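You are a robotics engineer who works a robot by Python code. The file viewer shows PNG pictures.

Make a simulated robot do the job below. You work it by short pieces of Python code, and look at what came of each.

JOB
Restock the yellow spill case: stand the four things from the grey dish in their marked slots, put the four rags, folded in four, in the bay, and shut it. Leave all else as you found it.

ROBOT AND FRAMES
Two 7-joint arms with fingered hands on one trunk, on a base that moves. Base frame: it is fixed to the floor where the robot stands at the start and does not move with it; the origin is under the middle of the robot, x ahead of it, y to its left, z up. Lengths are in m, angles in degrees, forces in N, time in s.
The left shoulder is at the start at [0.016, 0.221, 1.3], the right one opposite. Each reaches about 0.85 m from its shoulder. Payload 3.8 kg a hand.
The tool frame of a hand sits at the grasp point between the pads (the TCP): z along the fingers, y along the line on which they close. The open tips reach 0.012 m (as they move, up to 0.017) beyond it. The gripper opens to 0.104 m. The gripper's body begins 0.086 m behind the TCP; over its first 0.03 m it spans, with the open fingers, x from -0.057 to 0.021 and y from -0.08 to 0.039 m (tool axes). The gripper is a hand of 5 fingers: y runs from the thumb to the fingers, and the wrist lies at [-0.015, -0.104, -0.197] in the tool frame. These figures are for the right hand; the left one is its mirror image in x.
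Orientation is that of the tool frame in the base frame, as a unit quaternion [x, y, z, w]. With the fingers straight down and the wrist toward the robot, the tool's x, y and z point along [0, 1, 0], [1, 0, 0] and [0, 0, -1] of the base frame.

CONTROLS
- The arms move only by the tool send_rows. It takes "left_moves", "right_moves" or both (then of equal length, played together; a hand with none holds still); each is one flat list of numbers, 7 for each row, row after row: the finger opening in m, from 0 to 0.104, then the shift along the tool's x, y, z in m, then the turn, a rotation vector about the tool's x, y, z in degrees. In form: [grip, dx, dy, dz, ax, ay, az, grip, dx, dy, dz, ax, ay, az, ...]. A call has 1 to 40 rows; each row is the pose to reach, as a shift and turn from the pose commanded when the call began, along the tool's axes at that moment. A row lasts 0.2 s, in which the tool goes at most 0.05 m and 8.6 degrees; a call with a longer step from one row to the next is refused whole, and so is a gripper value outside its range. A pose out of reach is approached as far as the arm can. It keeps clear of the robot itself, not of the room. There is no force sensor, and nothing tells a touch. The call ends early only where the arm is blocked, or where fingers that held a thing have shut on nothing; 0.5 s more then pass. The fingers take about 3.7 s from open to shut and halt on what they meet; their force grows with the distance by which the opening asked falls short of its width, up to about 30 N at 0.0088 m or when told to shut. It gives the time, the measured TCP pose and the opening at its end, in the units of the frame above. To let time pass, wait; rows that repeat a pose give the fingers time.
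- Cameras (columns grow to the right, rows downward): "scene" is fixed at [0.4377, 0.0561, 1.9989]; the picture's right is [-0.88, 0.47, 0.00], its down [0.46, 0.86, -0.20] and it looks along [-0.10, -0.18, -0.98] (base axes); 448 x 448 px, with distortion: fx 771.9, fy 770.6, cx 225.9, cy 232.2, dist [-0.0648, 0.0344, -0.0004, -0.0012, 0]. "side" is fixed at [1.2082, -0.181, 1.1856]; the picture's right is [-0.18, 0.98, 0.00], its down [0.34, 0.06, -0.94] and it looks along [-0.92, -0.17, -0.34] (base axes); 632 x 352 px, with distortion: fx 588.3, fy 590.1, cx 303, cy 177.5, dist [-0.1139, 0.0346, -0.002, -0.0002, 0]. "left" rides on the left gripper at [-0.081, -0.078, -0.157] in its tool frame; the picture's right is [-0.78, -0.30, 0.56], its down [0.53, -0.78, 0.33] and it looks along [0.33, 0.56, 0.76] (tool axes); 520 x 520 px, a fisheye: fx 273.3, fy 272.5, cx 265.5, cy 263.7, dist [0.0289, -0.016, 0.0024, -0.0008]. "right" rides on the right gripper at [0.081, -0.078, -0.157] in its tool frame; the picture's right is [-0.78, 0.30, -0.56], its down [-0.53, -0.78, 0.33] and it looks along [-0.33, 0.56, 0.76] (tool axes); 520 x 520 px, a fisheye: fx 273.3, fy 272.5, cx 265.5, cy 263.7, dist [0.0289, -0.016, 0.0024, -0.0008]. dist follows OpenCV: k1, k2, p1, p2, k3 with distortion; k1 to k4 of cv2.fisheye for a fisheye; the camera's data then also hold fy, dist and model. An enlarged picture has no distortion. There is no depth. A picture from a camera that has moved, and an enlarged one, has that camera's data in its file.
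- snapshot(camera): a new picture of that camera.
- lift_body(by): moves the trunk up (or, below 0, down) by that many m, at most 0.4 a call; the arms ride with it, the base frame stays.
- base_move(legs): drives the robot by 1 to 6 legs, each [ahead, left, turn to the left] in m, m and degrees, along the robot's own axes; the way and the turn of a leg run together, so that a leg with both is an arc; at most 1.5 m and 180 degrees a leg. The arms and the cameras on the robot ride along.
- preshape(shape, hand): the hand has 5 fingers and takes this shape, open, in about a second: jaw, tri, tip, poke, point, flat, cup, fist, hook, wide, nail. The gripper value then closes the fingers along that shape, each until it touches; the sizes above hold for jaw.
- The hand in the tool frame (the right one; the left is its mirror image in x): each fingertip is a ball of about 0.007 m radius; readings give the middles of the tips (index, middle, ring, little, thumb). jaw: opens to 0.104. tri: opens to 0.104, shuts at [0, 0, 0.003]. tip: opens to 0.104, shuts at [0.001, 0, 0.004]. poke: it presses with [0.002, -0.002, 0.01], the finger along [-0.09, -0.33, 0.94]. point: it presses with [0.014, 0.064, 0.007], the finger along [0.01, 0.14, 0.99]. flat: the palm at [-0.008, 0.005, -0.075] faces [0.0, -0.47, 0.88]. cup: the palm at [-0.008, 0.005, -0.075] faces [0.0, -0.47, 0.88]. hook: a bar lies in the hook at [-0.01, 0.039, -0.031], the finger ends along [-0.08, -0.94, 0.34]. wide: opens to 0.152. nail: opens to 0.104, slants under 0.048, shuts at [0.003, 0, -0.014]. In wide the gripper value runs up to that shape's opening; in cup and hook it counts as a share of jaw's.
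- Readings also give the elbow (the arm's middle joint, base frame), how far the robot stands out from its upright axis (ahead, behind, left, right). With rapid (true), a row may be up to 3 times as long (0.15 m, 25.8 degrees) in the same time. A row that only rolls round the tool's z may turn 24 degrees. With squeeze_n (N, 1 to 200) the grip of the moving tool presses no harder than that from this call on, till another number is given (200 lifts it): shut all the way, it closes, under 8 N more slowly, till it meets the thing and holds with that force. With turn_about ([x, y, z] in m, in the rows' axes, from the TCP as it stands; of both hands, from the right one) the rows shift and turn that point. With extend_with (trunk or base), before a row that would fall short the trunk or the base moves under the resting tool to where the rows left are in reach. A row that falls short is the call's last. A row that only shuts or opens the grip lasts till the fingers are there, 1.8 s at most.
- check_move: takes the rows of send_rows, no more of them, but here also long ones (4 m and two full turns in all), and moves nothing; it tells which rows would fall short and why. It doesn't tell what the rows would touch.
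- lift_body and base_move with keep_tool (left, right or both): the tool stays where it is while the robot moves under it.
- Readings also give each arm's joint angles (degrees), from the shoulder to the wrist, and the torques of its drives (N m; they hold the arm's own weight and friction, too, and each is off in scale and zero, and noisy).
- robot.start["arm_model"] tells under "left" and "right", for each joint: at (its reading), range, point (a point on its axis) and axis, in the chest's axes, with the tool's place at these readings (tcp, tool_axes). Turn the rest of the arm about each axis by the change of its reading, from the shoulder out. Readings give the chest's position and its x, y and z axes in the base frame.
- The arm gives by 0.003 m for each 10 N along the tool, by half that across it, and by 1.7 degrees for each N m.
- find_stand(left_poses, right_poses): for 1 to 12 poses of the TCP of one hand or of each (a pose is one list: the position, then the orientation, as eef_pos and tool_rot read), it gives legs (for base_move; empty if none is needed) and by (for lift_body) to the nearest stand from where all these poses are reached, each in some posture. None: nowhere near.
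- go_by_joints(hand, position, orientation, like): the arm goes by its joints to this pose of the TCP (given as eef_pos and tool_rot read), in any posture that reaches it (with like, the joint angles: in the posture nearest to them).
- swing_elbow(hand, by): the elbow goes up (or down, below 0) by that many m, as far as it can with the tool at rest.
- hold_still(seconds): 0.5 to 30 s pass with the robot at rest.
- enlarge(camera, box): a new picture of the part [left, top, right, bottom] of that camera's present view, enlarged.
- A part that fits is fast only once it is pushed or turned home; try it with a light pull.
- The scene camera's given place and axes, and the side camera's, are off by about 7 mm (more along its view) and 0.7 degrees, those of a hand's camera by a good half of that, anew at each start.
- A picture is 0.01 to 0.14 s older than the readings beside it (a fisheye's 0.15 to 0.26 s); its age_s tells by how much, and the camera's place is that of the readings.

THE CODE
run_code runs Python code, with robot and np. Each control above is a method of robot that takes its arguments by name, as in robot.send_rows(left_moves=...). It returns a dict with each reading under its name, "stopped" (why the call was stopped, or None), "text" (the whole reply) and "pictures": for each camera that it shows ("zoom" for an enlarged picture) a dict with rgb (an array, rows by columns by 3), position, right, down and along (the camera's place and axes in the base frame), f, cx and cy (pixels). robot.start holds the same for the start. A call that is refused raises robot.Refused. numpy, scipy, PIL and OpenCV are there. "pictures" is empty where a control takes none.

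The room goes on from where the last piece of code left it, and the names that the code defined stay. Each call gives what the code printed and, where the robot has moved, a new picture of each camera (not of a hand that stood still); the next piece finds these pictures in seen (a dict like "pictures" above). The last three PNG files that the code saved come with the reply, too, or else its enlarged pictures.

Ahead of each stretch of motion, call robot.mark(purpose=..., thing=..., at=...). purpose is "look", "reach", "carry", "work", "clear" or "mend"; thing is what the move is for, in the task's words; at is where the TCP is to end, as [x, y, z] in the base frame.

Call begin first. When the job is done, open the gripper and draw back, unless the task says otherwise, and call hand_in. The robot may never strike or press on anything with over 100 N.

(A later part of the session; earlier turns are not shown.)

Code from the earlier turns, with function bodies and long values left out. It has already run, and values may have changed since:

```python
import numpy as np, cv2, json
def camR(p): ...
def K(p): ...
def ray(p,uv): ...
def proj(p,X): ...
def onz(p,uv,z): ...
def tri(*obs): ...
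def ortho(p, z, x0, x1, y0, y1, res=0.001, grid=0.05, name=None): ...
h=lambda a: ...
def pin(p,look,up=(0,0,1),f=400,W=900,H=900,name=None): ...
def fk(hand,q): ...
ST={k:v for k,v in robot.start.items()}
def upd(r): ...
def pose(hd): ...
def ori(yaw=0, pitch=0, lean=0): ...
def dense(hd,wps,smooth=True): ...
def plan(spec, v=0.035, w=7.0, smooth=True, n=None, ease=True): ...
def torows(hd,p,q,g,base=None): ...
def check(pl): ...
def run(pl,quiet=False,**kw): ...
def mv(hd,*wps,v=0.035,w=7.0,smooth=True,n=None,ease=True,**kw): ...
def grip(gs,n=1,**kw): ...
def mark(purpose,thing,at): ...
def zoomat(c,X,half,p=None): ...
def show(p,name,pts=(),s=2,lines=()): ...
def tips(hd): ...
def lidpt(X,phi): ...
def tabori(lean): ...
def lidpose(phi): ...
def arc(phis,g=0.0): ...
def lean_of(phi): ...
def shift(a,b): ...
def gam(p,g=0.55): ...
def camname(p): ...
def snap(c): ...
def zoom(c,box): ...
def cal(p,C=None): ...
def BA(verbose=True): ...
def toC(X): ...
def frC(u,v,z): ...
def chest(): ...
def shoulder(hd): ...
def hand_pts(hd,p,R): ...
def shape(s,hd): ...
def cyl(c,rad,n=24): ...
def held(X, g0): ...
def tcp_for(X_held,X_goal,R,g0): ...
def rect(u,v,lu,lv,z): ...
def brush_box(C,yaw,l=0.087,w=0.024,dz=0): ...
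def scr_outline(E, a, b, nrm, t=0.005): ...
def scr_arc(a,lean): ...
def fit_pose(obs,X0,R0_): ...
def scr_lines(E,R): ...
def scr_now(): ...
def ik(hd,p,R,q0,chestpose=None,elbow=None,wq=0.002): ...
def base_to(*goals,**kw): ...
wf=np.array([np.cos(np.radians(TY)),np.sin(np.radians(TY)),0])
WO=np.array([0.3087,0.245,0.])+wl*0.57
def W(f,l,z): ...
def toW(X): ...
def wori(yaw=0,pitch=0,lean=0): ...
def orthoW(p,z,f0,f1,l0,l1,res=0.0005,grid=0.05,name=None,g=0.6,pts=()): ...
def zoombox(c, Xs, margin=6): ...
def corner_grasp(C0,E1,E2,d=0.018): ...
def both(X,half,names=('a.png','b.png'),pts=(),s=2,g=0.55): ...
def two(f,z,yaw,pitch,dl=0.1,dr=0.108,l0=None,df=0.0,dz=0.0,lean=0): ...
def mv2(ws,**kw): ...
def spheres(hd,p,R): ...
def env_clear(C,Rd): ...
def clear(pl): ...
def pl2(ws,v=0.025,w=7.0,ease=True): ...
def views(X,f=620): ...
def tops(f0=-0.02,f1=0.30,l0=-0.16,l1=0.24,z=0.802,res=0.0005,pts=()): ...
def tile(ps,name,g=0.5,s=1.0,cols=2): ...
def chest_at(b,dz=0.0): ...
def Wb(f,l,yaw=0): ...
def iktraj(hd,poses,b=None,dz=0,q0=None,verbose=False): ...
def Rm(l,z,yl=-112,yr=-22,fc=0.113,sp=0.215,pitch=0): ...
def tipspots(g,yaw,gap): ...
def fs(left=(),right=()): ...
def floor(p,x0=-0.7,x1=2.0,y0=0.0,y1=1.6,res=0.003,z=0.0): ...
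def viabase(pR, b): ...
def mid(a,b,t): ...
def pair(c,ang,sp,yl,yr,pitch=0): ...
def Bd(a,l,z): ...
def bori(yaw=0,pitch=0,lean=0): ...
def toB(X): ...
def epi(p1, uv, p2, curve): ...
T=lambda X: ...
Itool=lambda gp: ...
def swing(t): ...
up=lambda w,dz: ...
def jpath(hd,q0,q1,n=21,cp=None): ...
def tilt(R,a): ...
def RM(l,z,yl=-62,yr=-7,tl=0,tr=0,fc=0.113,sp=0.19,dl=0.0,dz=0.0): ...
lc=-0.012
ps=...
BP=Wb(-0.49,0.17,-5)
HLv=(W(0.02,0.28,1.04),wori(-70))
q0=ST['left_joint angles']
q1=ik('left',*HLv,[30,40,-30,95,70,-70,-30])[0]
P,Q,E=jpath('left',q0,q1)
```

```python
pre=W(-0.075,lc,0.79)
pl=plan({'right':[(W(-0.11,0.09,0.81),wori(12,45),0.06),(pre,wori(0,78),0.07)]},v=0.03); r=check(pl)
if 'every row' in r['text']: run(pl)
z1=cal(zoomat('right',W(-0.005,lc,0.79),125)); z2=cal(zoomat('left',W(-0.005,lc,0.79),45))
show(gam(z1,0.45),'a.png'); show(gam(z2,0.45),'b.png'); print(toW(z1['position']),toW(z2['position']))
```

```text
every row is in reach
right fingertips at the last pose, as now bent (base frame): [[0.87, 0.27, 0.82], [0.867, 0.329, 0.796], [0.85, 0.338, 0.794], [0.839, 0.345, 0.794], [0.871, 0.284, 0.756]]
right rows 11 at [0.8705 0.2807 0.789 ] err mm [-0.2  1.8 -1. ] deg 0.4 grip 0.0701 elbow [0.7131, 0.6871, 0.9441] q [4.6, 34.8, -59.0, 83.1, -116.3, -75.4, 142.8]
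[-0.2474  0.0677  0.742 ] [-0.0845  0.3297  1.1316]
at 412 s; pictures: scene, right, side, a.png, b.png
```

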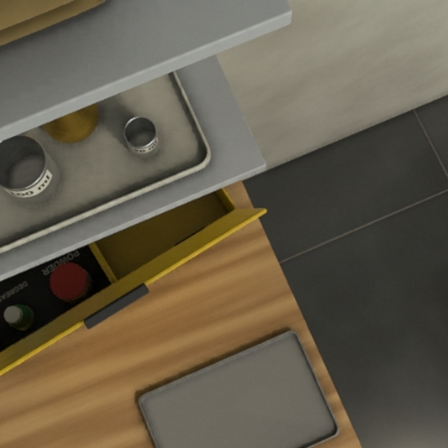

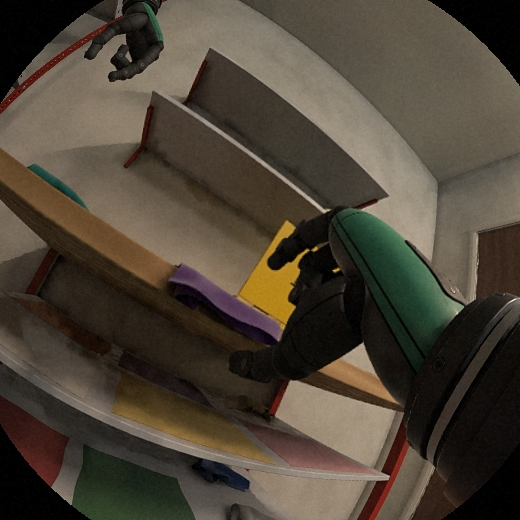

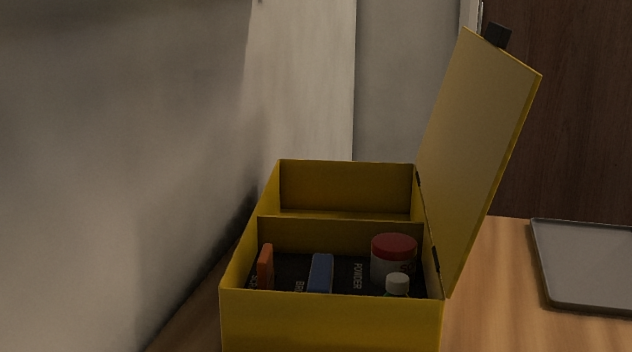

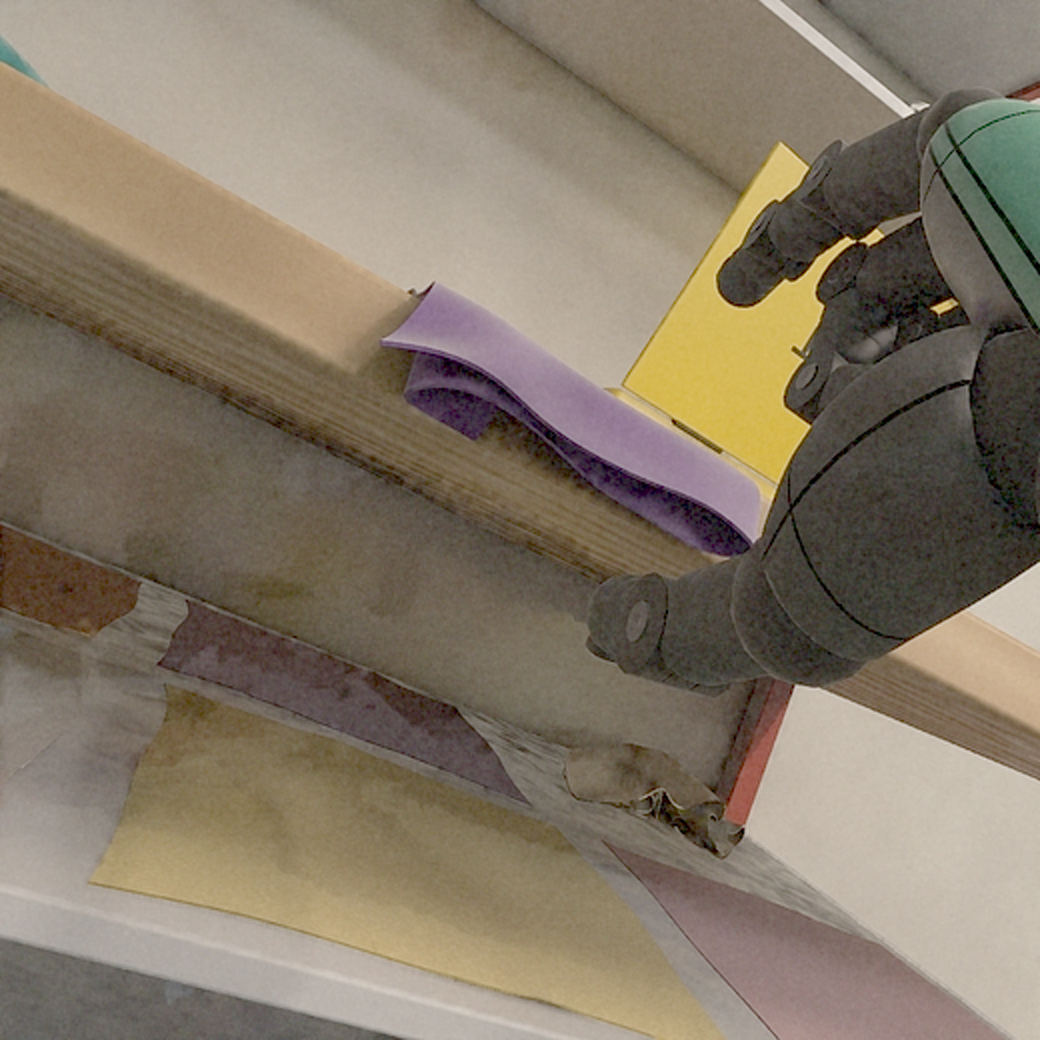

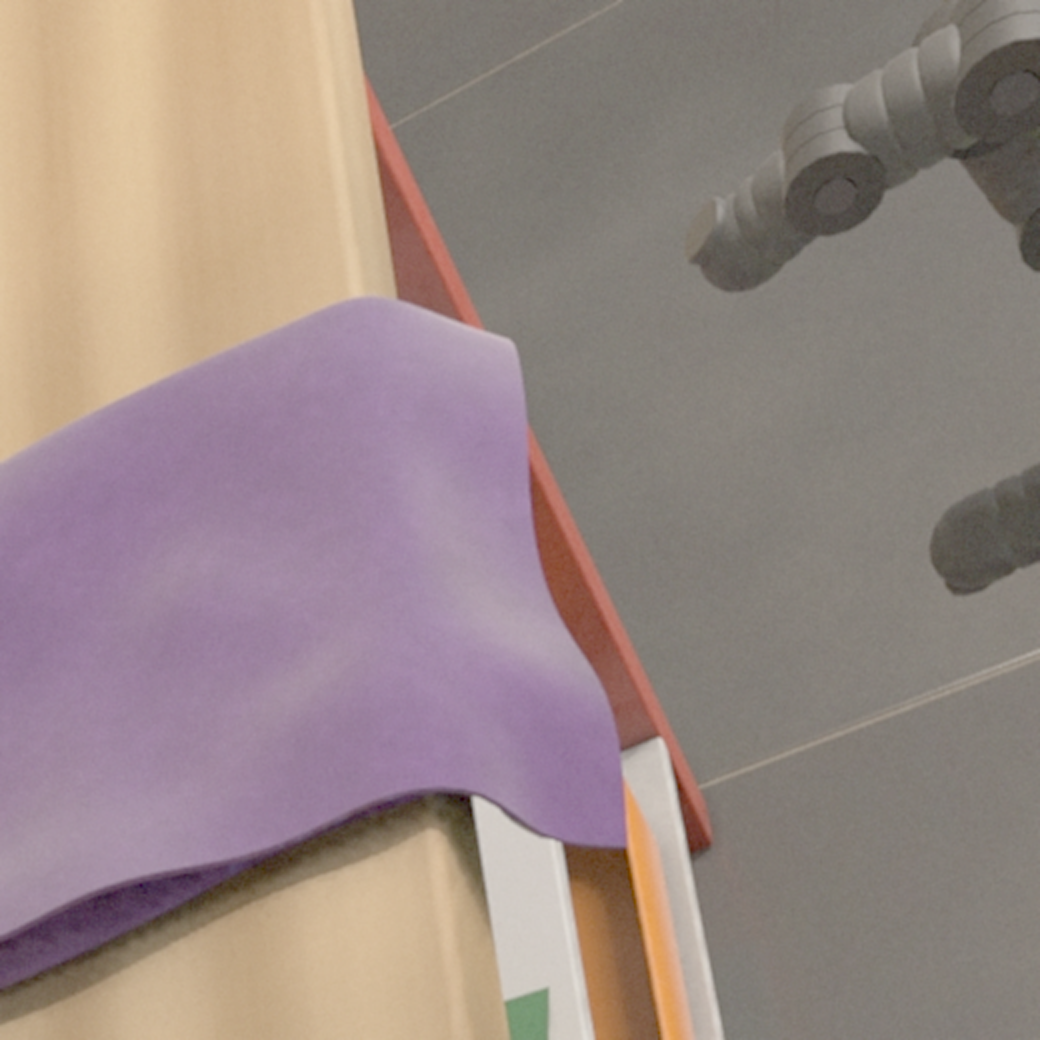

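```python
crv=[(626,848),(620,760),(605,690),(550,600),(532,520),(525,400),(515,342)]
for uv in [(382,343),(470,362),(550,425),(620,467),(700,497),(755,545)]:
    X,r_=epi(z1,uv,z2,crv); print('top edge',uv,toW(X),r_)
def onf(p,uv,f):
    d=ray(p,uv); t=(f-(p['position']-WO)@wf)/(d@wf); return p['position']+d*t
for uv in [(0,62),(200,172),(400,288),(1040,652)]: print('table top edge',toW(onf(z1,h(uv),0.004)))
for uv in [(0,188),(300,345),(900,650)]: print('table low edge',toW(onf(z1,h(uv),0.004)))
for uv in [(478,440),(405,398),(540,432),(600,492),(720,555)]: print('lower layer',uv,toW(onf(z1,h(uv),-0.018)))
print('left cam edge',toW(onz(z2,h((395,290)),0.797)),toW(onz(z2,h((495,960)),0.797)))
print(toW(tips('right')))
```

```text
top edge (382, 343) [-0.0217  0.0488  0.7809] [0.0001 0.0001]
top edge (470, 362) [-0.0241  0.0283  0.7873] [0. 0.]
top edge (550, 425) [-0.0183  0.0003  0.7847] [0.0001 0.0001]
top edge (620, 467) [-0.0166 -0.0235  0.7843] [0.0001 0.0001]
top edge (700, 497) [-0.0196 -0.0487  0.7878] [0.0001 0.0001]
top edge (755, 545) [-0.0192 -0.0708  0.7829] [0.0011 0.0011]
table top edge [0.004  0.1543 0.7985]
table top edge [0.004  0.107  0.8003]
table top edge [0.004  0.0504 0.8009]
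table top edge [ 0.004  -0.2217  0.8063]
table low edge [0.004  0.1372 0.7733]
table low edge [0.004  0.0637 0.7746]
table low edge [ 0.004  -0.1562  0.7812]
lower layer (478, 440) [-0.018   0.0154  0.7722]
lower layer (405, 398) [-0.018   0.0367  0.7726]
lower layer (540, 432) [-0.018   0.0019  0.7817]
lower layer (600, 492) [-0.018  -0.021   0.7756]
lower layer (720, 555) [-0.018  -0.063   0.7764]
left cam edge [-0.0019 -0.0805  0.797 ] [-0.0013  0.0755  0.797 ]
[[-0.0644 -0.0127  0.8295]
 [-0.1251 -0.0199  0.7956]
 [-0.1337 -0.0371  0.7931]
 [-0.1391 -0.0488  0.7945]
 [-0.0825 -0.0116  0.7461]]
at 412 s; pictures: none, as the robot has not moved
```

```python
Z1=z1; lc=-0.010
mv('right',(W(-0.02,lc,0.794),wori(0,80),0.062),v=0.015)
z1=cal(zoomat('right',W(-0.005,lc,0.785),100)); z2=cal(zoomat('left',W(-0.01,lc,0.79),40))
show(gam(z1,0.42),'a.png',pts=tips('right')[[0,4]]); show(gam(z2,0.45),'b.png',pts=tips('right')[[0,4]]); print(toW(tips('right')[[0,4]]))
```

```text
right rows 5 at [0.8691 0.2239 0.7944] err mm [ 0.4 -0.   0.4] deg 0.4 grip 0.0624 elbow [0.729, 0.6489, 0.9359] q [12.1, 30.0, -58.8, 74.9, -116.4, -72.5, 146.2]
[[-0.009  -0.0086  0.8305]
 [-0.0235 -0.0094  0.7552]]
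at 413 s; pictures: scene, right, side, a.png, b.png
```

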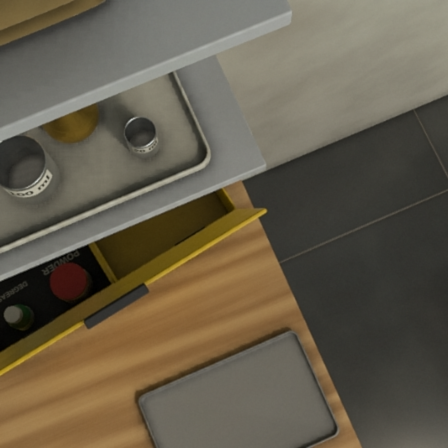

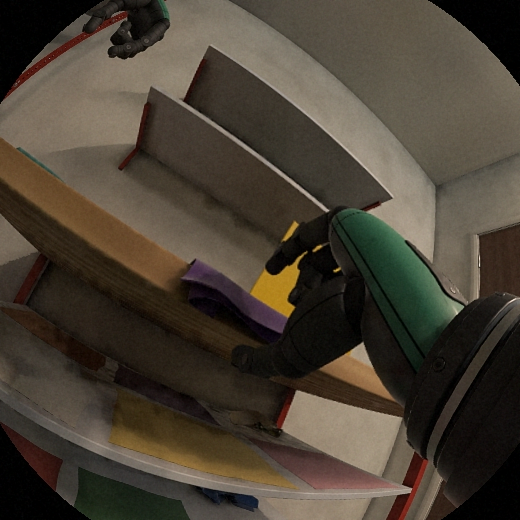

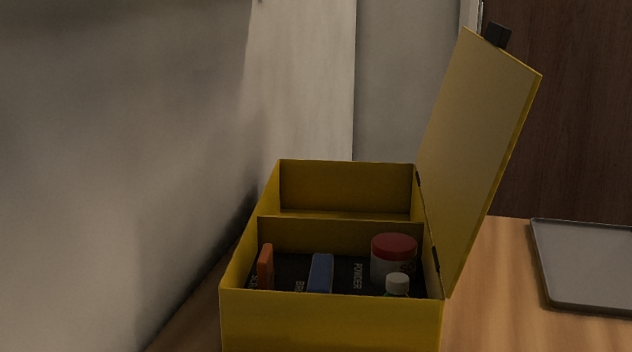

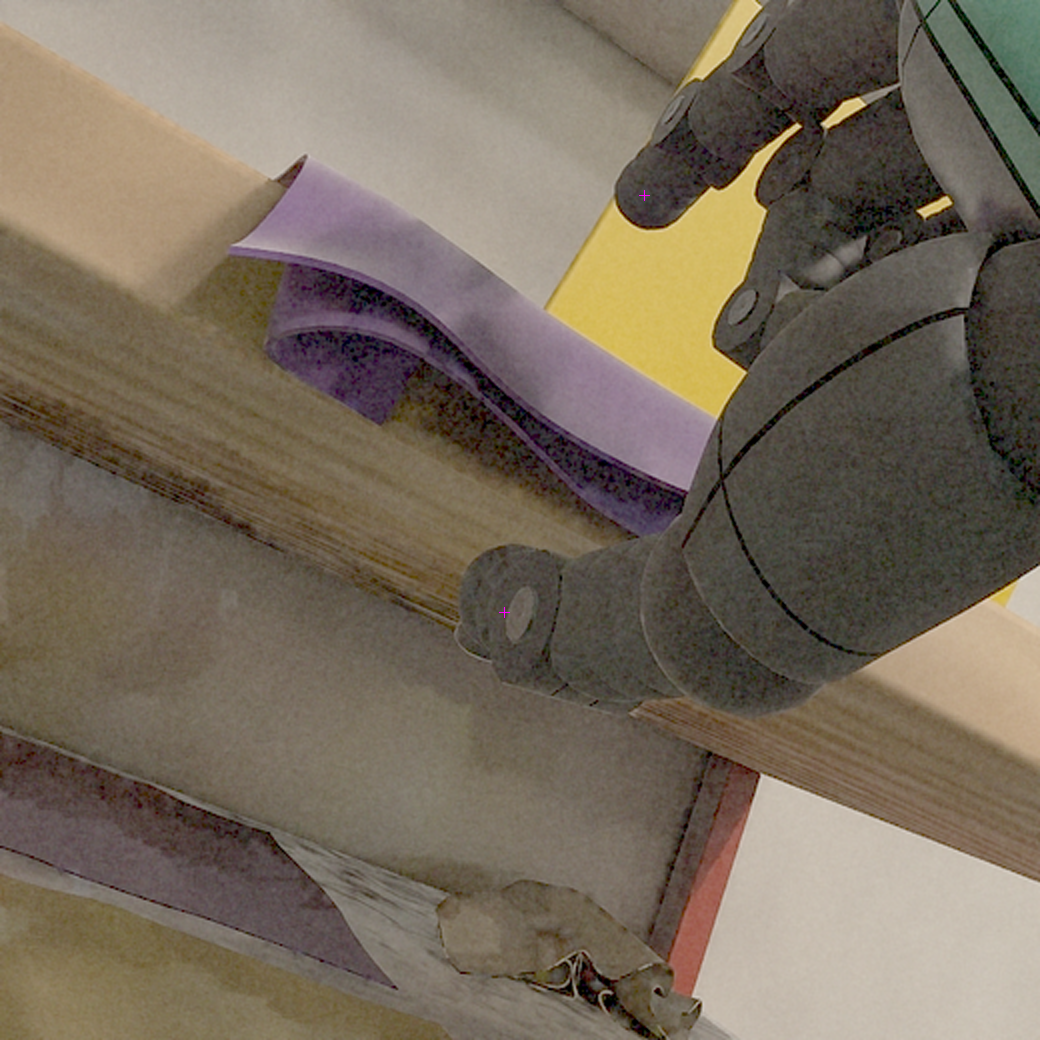

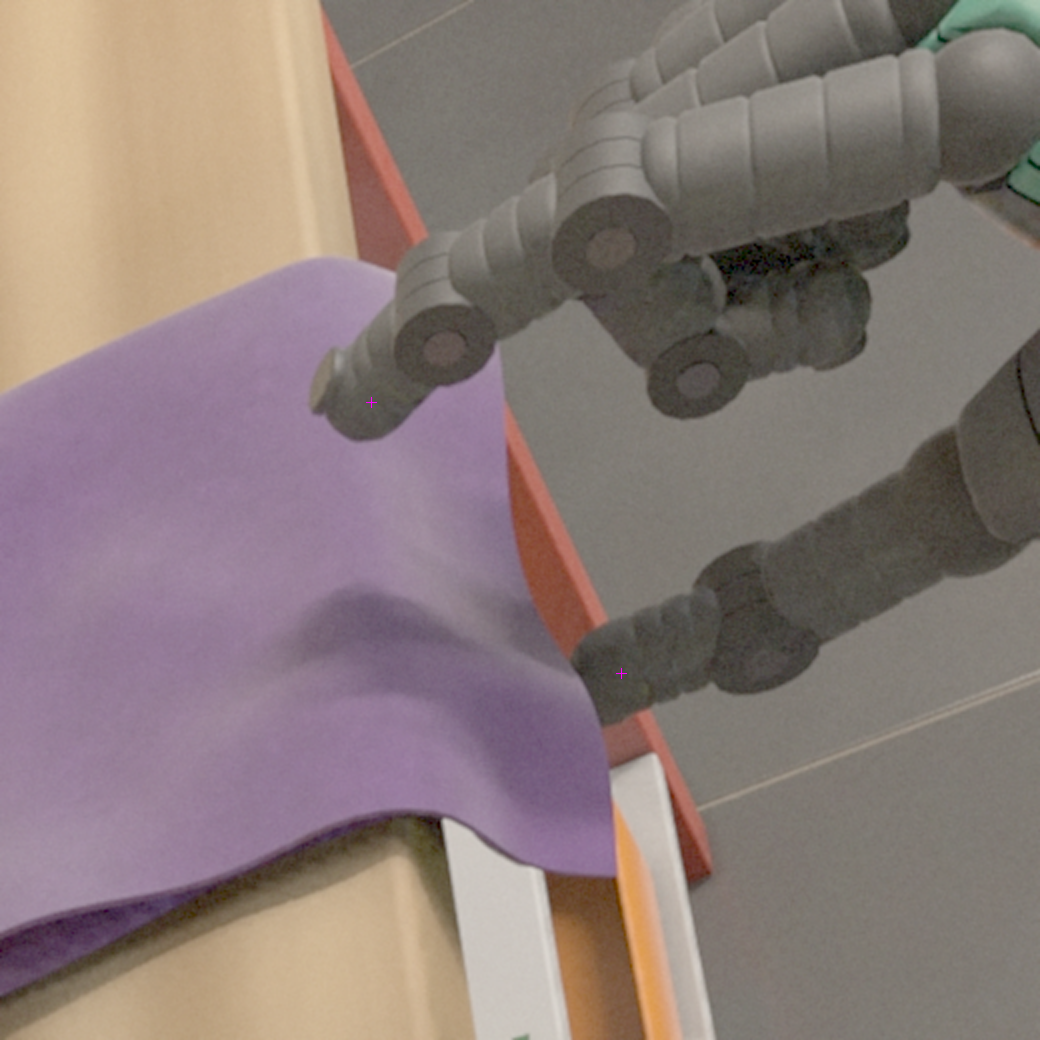

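```python
print('C',*[toW(x) if i==0 else x for i,x in enumerate(tri((Z1,h((478,440))),(z1,h((383,423)))))],'D',toW(tri((Z1,h((382,343))),(z1,h((229,252))))[0]))
low1=[(405,398),(425,388),(470,392),(510,412),(540,437),(600,490),(660,527),(720,555)]
for uv in [(350,327),(430,358),(490,402),(545,460),(600,510)]:
    X,r_=epi(z1,uv,Z1,low1); print('lower',uv,toW(X),r_)
for uv in [(100,278),(160,305),(900,715)]:
    X,r_=epi(z1,uv,Z1,[(0,188),(300,345),(900,650),(1040,722)]); print('face low edge',toW(X),r_)
for uv in [(10,30),(270,180),(1030,620)]:
    X,r_=epi(z1,uv,Z1,[(0,62),(200,172),(400,288),(1040,652)]); print('face top edge',toW(X),r_)
```

```text
C [0.0113 0.0091 0.7762] [0.0003 0.0003] D [-0.0214  0.0494  0.781 ]
lower (350, 327) [-0.0786  0.0432  0.7673] [0.0001 0.0001]
lower (430, 358) [-0.0365  0.0218  0.7787] [0.0001 0.0001]
lower (490, 402) [-0.0295  0.0087  0.7793] [0.0001 0.0001]
lower (545, 460) [-0.0145 -0.0097  0.7791] [0.0001 0.0001]
lower (600, 510) [-0.0143 -0.0223  0.7765] [0.0001 0.0001]
face low edge [-0.0385  0.0637  0.7679] [0.0013 0.0013]
face low edge [-0.0153  0.0535  0.7718] [0.0006 0.0006]
face low edge [ 0.2339 -0.3242  0.8139] [0.0025 0.0025]
face top edge [0.0059 0.0923 0.8004] [0.0005 0.0005]
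face top edge [-0.0173  0.0509  0.795 ] [0.0013 0.0013]
face top edge [ 0.0041 -0.1387  0.8047] [0.0003 0.0003]
at 413 s; pictures: none, as the robot has not moved
```

```python
R80=wori(0,80)
mark('reach','purple rag end',W(-0.004,lc,0.82))
mv('right',(W(-0.0065,lc,0.795),R80,0.062),(W(-0.008,lc,0.808),R80,0.038),(W(-0.0095,lc,0.82),R80,0.024),(W(-0.005,lc,0.826),R80,0.022),v=0.006,smooth=False)
z1=cal(zoomat('right',pose('right')[0],80)); z2=cal(zoomat('left',pose('right')[0],36))
show(gam(z1,0.42),'a.png'); show(gam(z2,0.45),'b.png'); print(toW(tips('right')[[0,4]]))
```

```text
right rows 10 at [0.867  0.2089 0.8261] err mm [-0.6 -0.1  0.1] deg 0.3 grip 0.0218 elbow [0.7171, 0.6481, 0.9429] q [12.8, 32.6, -57.2, 81.3, -114.3, -68.9, 142.8]
[[ 0.0004 -0.0098  0.8392]
 [-0.0051 -0.0109  0.8111]]
at 416 s; pictures: scene, right, side, a.png, b.png
```

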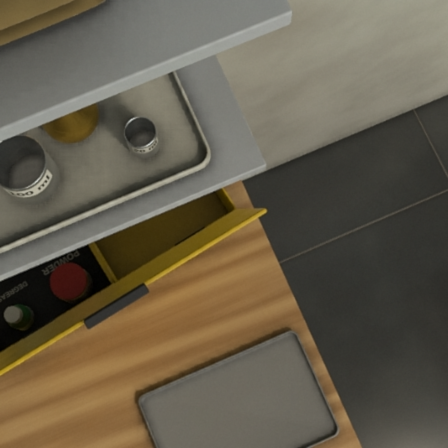

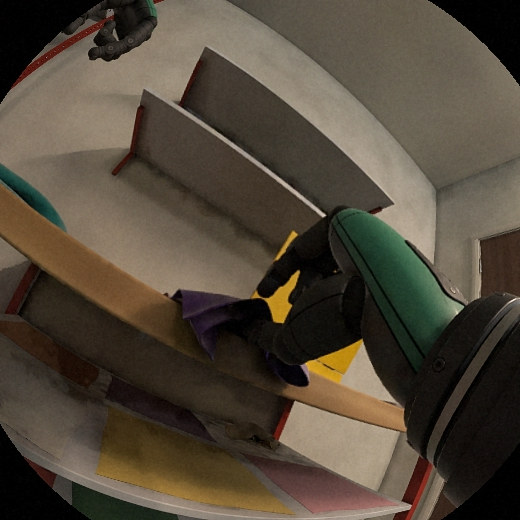

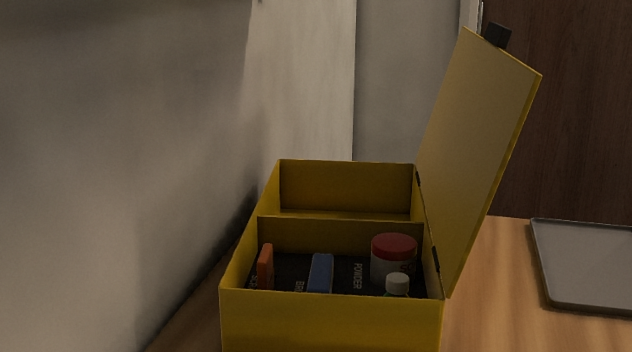

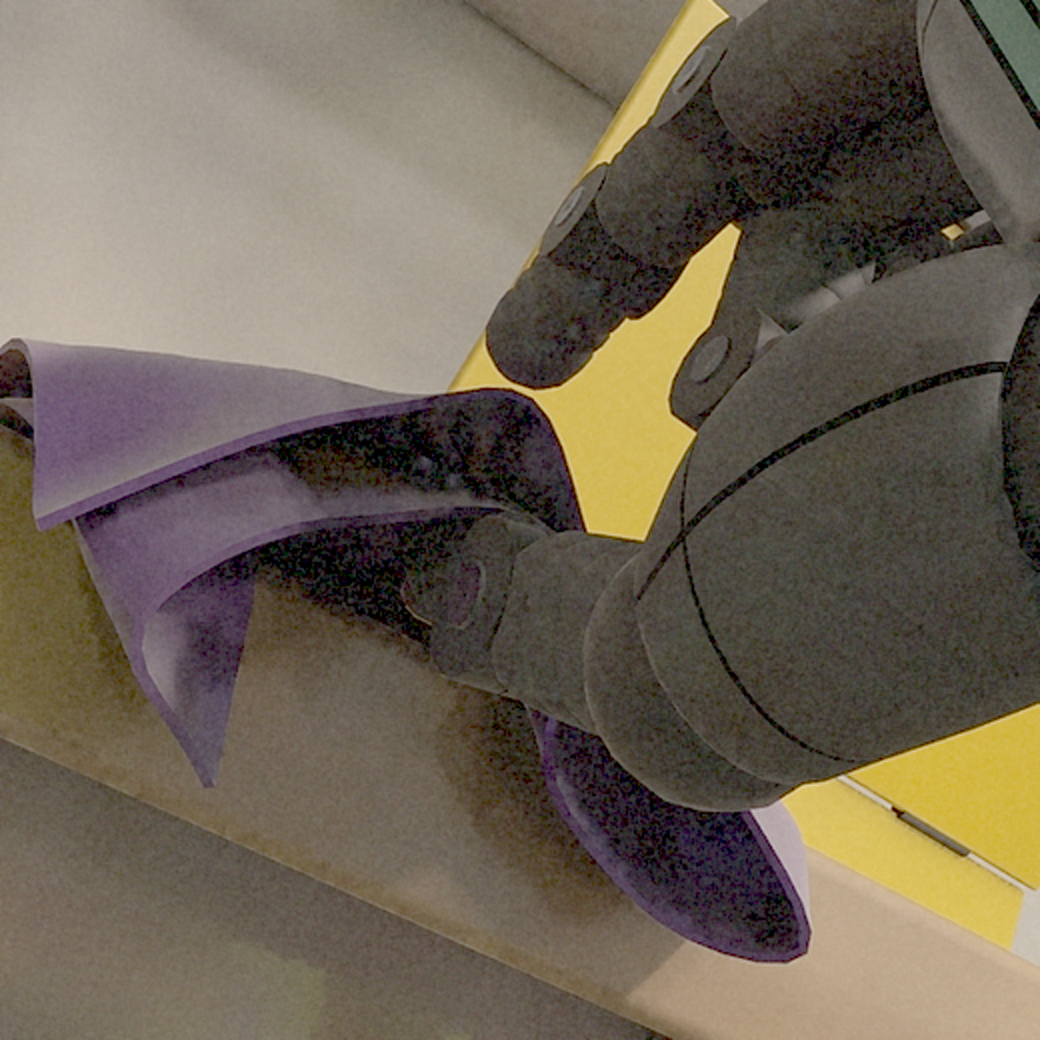

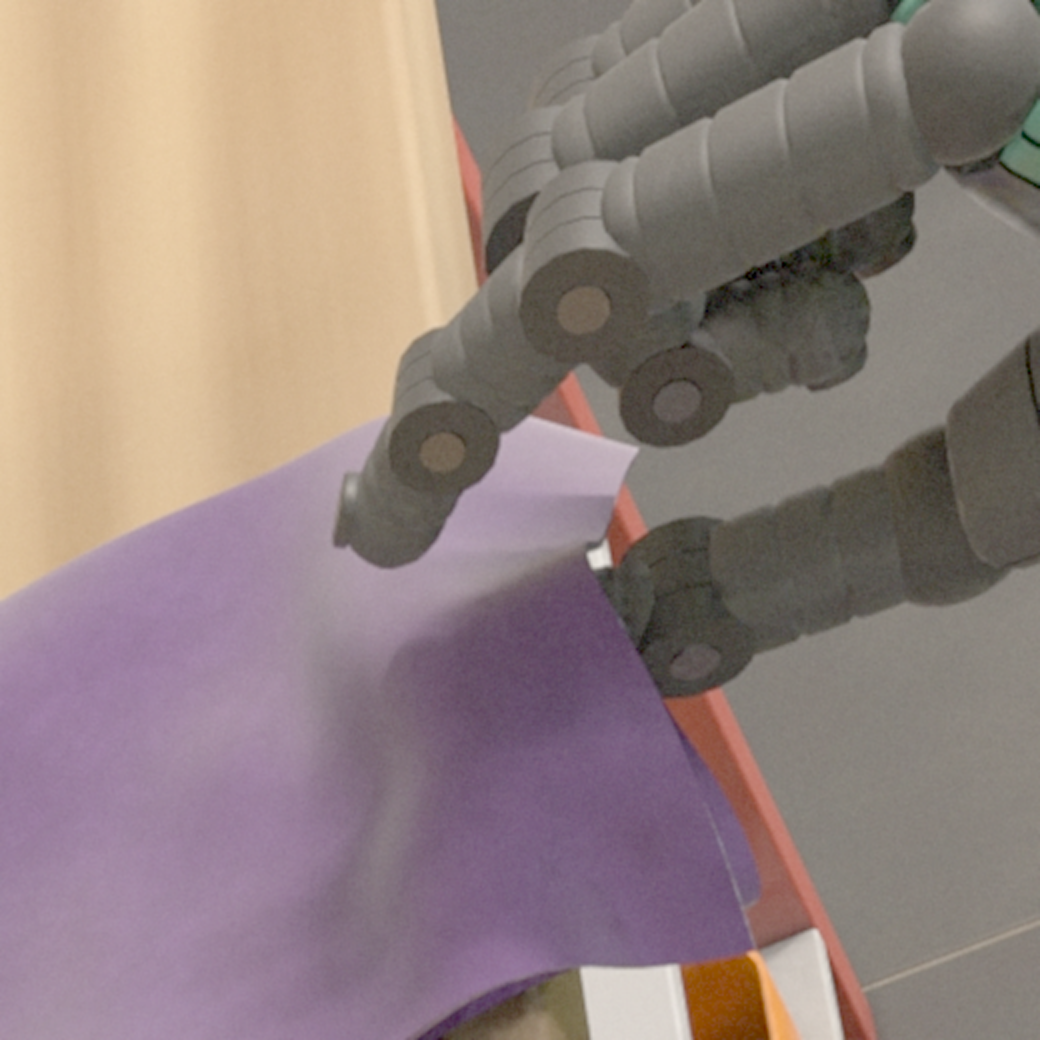

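```python
grip({'right':0.0},squeeze_n=8)
mark('work','purple rag',W(0.0,lc,0.90))
mv('right',(W(-0.012,lc,0.86),wori(0,68),0.0),(W(-0.02,lc,0.90),wori(0,52),0.0),v=0.015)
z1=cal(zoomat('right',W(0.03,lc,0.85),140)); z2=cal(zoomat('left',W(0.08,lc,0.84),90))
show(gam(z1,0.42),'a.png'); show(gam(z2,0.45),'b.png')
```

```text
{'right': 0.0}
right rows 7 at [0.8696 0.2242 0.8995] err mm [ 0.9  0.3 -0.5] deg 0.5 grip 0.0 elbow [0.6629, 0.6951, 0.9812] q [2.7, 46.1, -42.2, 123.1, -61.6, -47.3, 93.7]
at 420 s; pictures: scene, right, side, a.png, b.png
```

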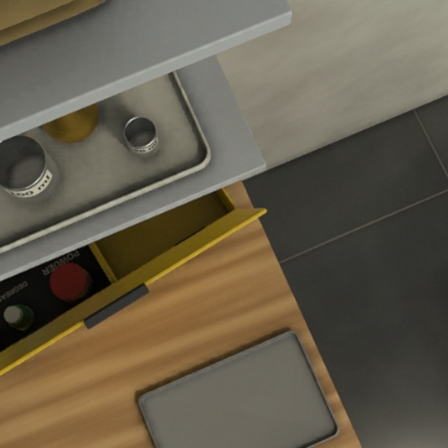

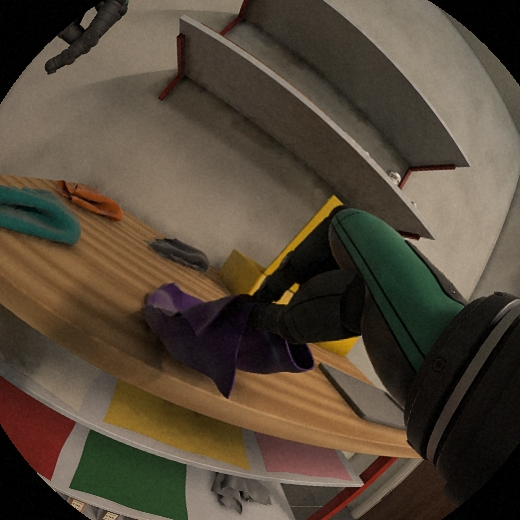

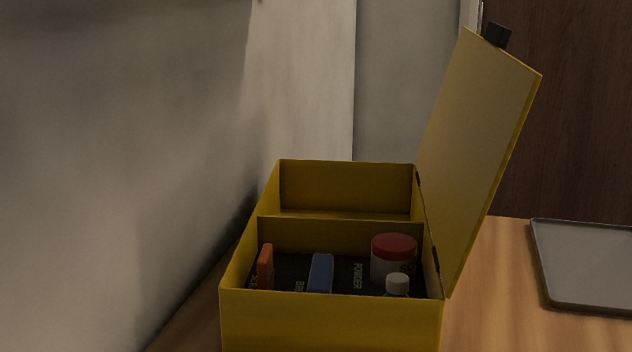

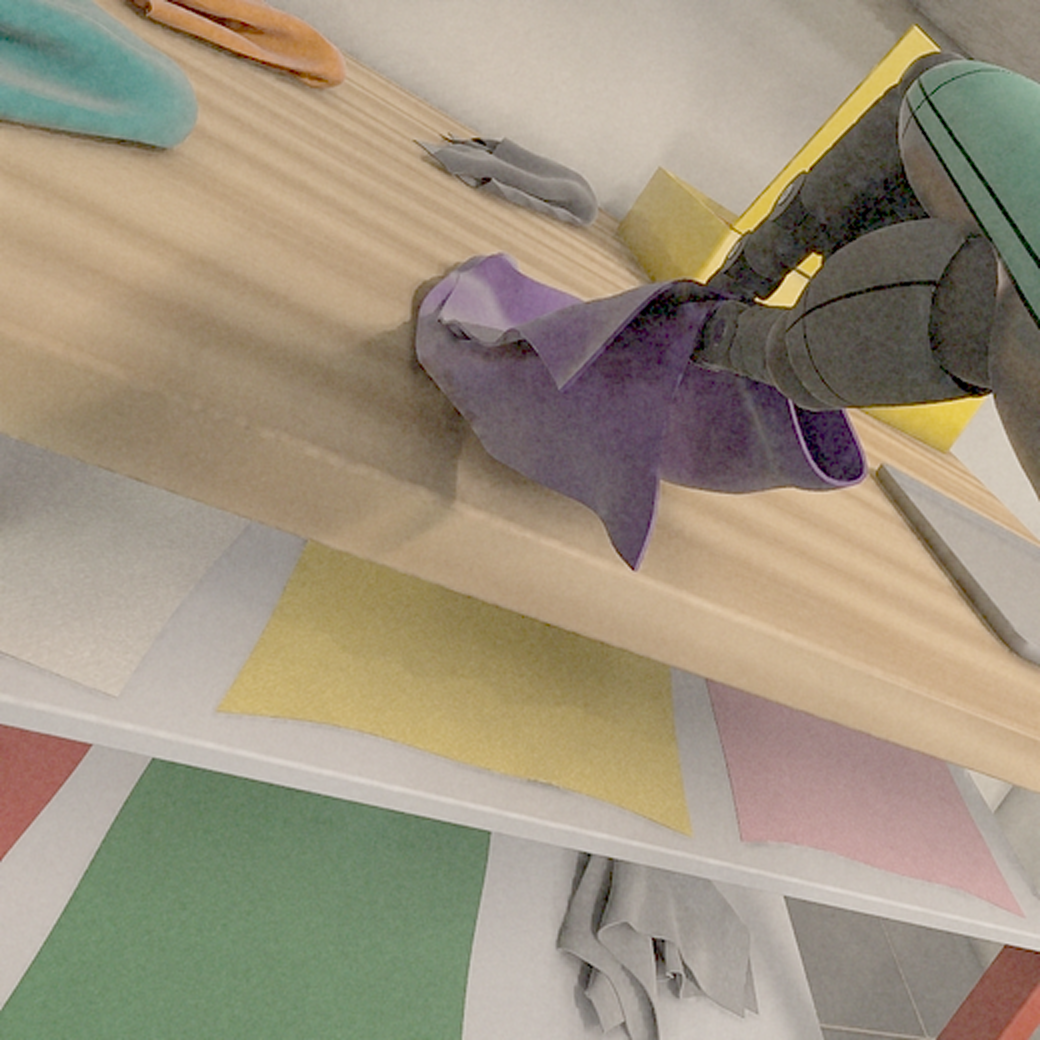

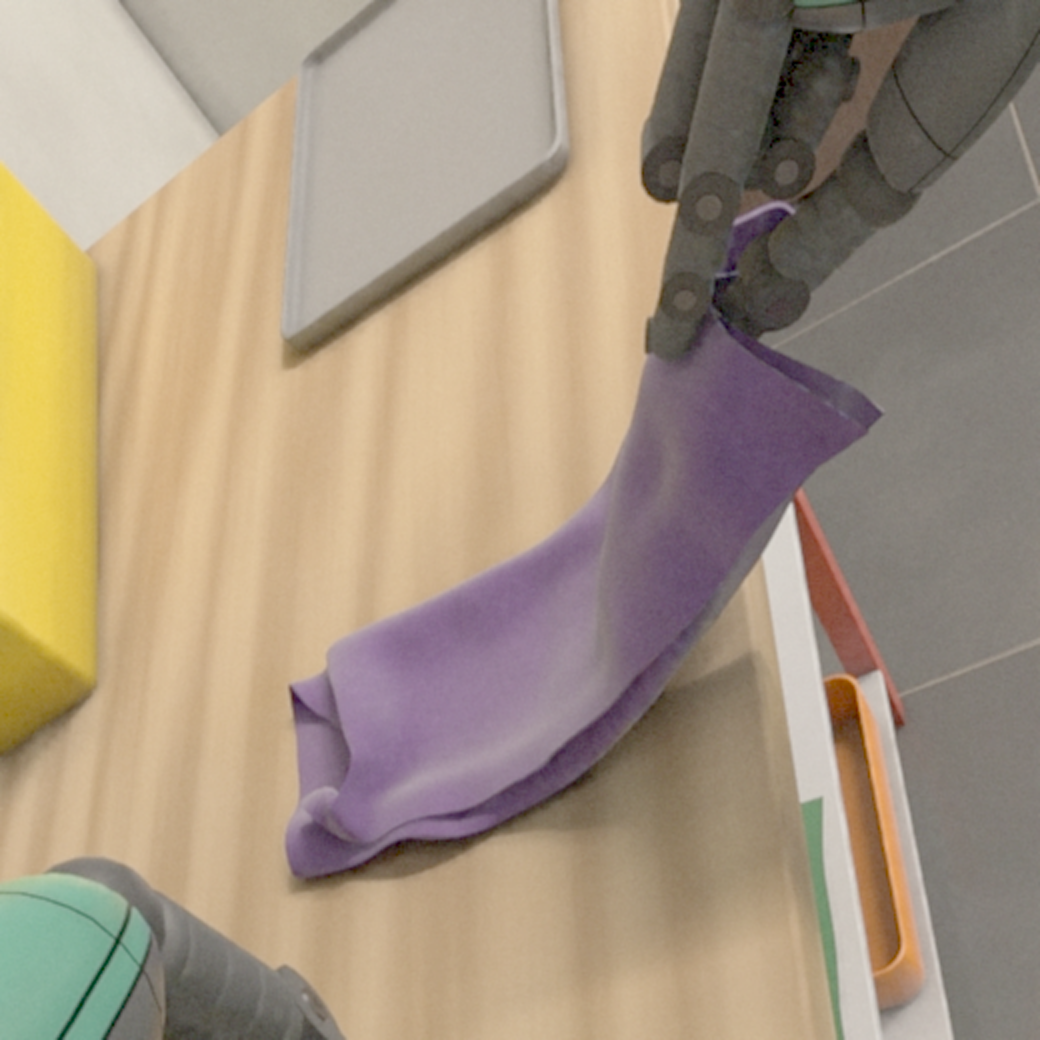

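```python
pl=plan({'right':[(W(0.03,lc,0.975),wori(0,35),0.0),(W(0.08,lc,1.035),wori(0,22),0.0)]},v=0.018); clear(pl); r=check(pl)
if 'every row' in r['text']:
    mark('work','purple rag',W(0.08,lc,1.035)); run(pl)
z1=cal(zoomat('right',W(0.09,lc,0.9),120)); z2=cal(zoomat('left',W(0.1,lc,0.9),100))
show(gam(z1,0.42),'a.png'); show(gam(z2,0.45),'b.png')
```

```text
clear {'lid': 0.198, 'shelf': 0.285, 'wall': 0.542, 'case': 0.315, 'hands': 0.173}
every row is in reach
right fingertips at the last pose, as now bent (base frame): [[0.862, 0.116, 1.032], [0.855, 0.148, 1.089], [0.839, 0.153, 1.094], [0.827, 0.157, 1.099], [0.862, 0.129, 1.028]]
right rows 11 at [0.8611 0.1225 1.0341] err mm [-0.2 -1.7 -0.9] deg 0.5 grip 0.0 elbow [0.6681, 0.522, 1.0379] q [48.6, 37.7, -39.6, 115.1, 20.0, -75.7, 43.7]
at 424 s; pictures: scene, right, side, a.png, b.png
```

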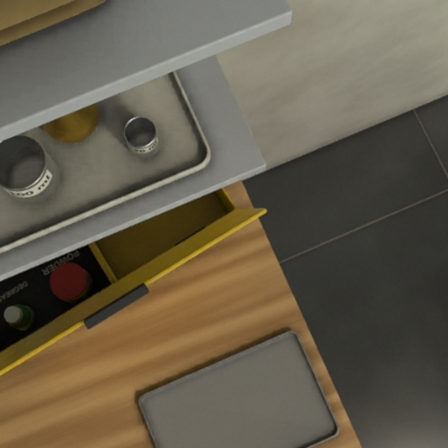

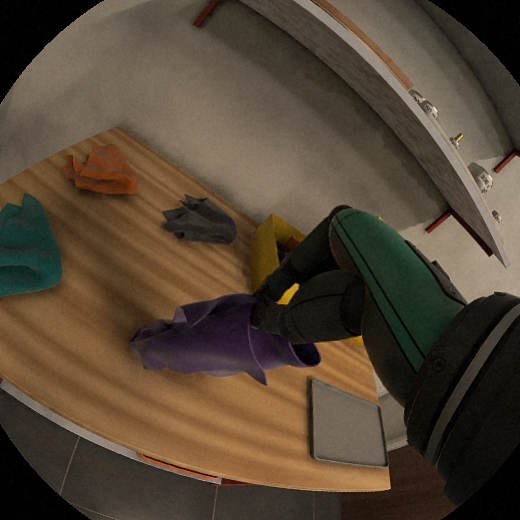

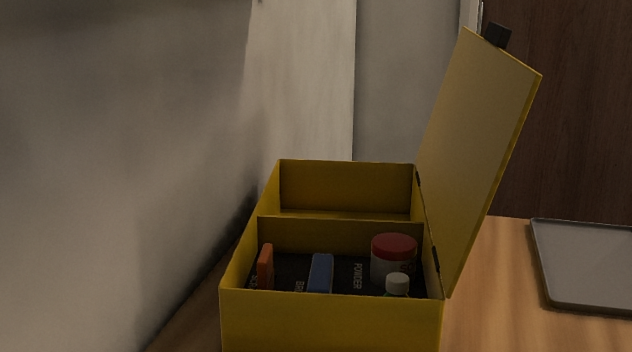

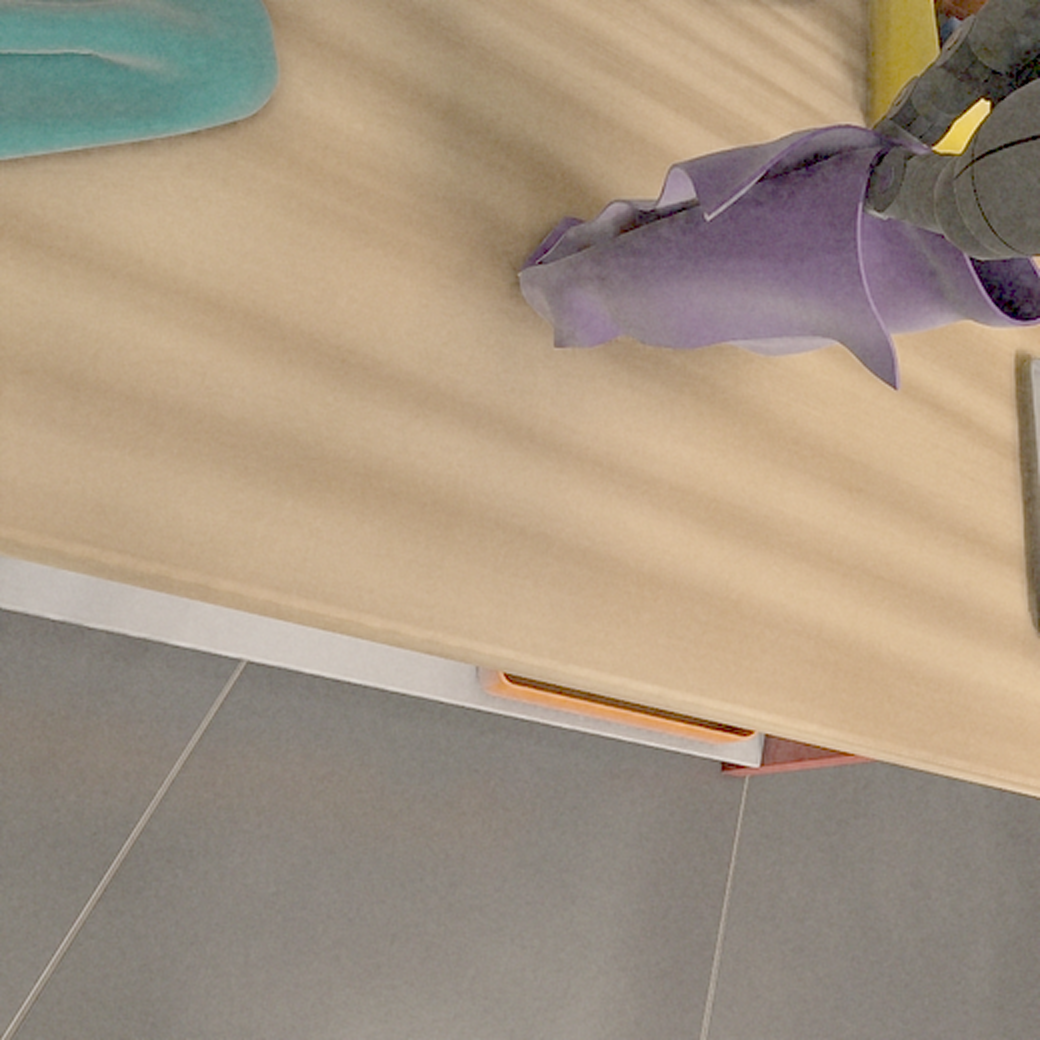

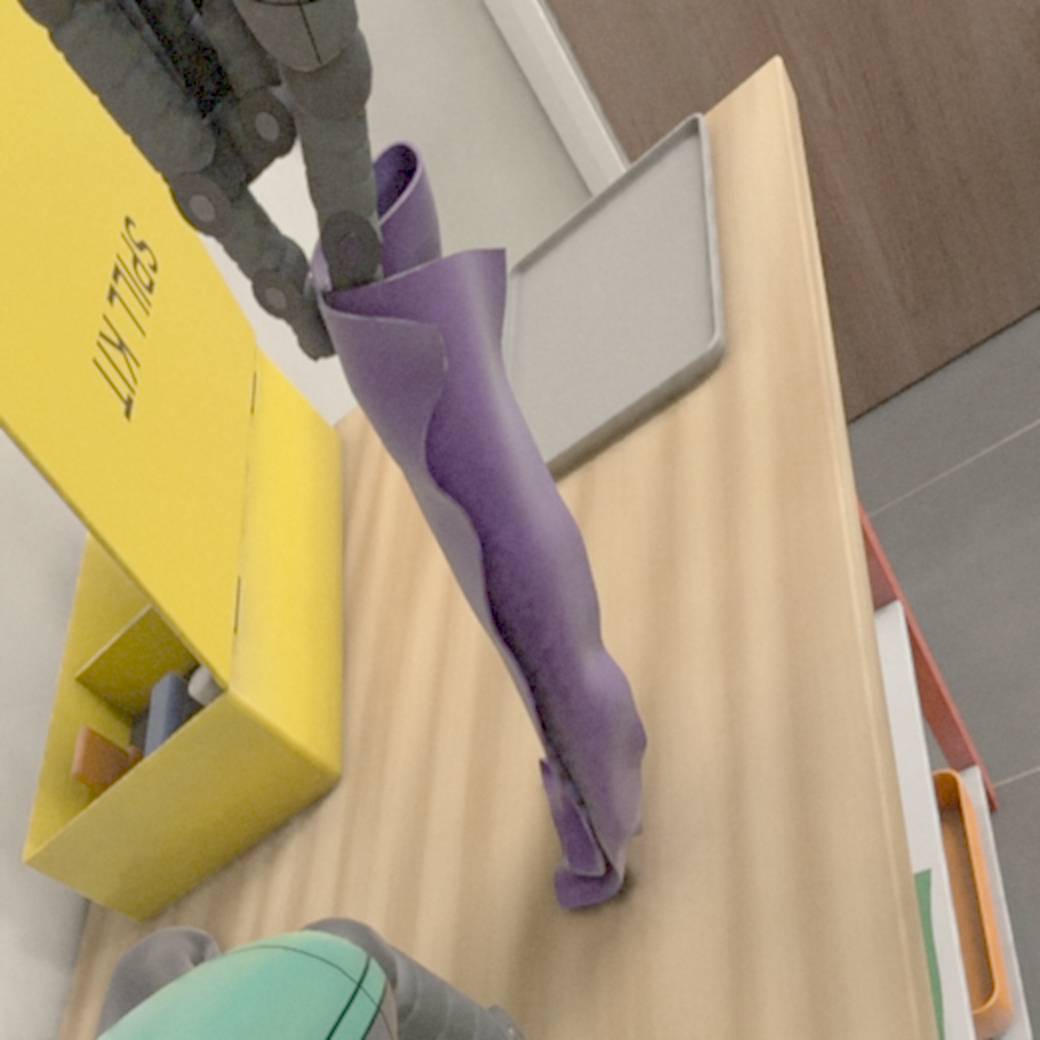

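```python
lc=0.01
fw=[(W(0.15,0.0,1.075),wori(-22,25),0.0),(W(0.25,lc,1.07),wori(-48,22),0.0)]
ly=[(W(0.20,lc,1.025),wori(-48,24),0.0),(W(0.11,lc,0.95),wori(-42,30),0.0),(W(0.03,lc,0.885),wori(-22,48),0.0),(W(-0.025,lc,0.84),wori(0,70),0.0)]
pl=plan({'right':fw+ly},v=0.022); c=clear(pl); r=check(pl)
if 'every row' in r['text'] and min(c.values())>0.025:
    mark('mend','purple rag',ly[-1][0]); run(pl)
z1=cal(zoomat('right',W(0.03,lc,0.82),120)); z2=cal(zoomat('left',W(0.1,lc,0.81),90))
show(gam(z1,0.42),'a.png'); show(gam(z2,0.45),'b.png'); orthoW(z2,0.803,-0.06,0.28,-0.12,0.16,res=0.0004,grid=0.02,name='c.png')
```

```text
clear {'lid': 0.114, 'shelf': 0.119, 'wall': 0.375, 'case': 0.231, 'hands': 0.034}
every row is in reach
right fingertips at the last pose, as now bent (base frame): [[0.889, 0.221, 0.844], [0.884, 0.285, 0.858], [0.868, 0.292, 0.859], [0.856, 0.299, 0.86], [0.888, 0.227, 0.832]]
right rows 27 at [0.8886 0.2275 0.8406] err mm [-0.4  0.   0.6] deg 0.6 grip 0.0 elbow [0.658, 0.5619, 1.0181] q [45.7, 43.6, -103.6, 98.6, -76.1, -85.4, 128.7]
at 430 s; pictures: scene, right, side, a.png, b.png, c.png
```

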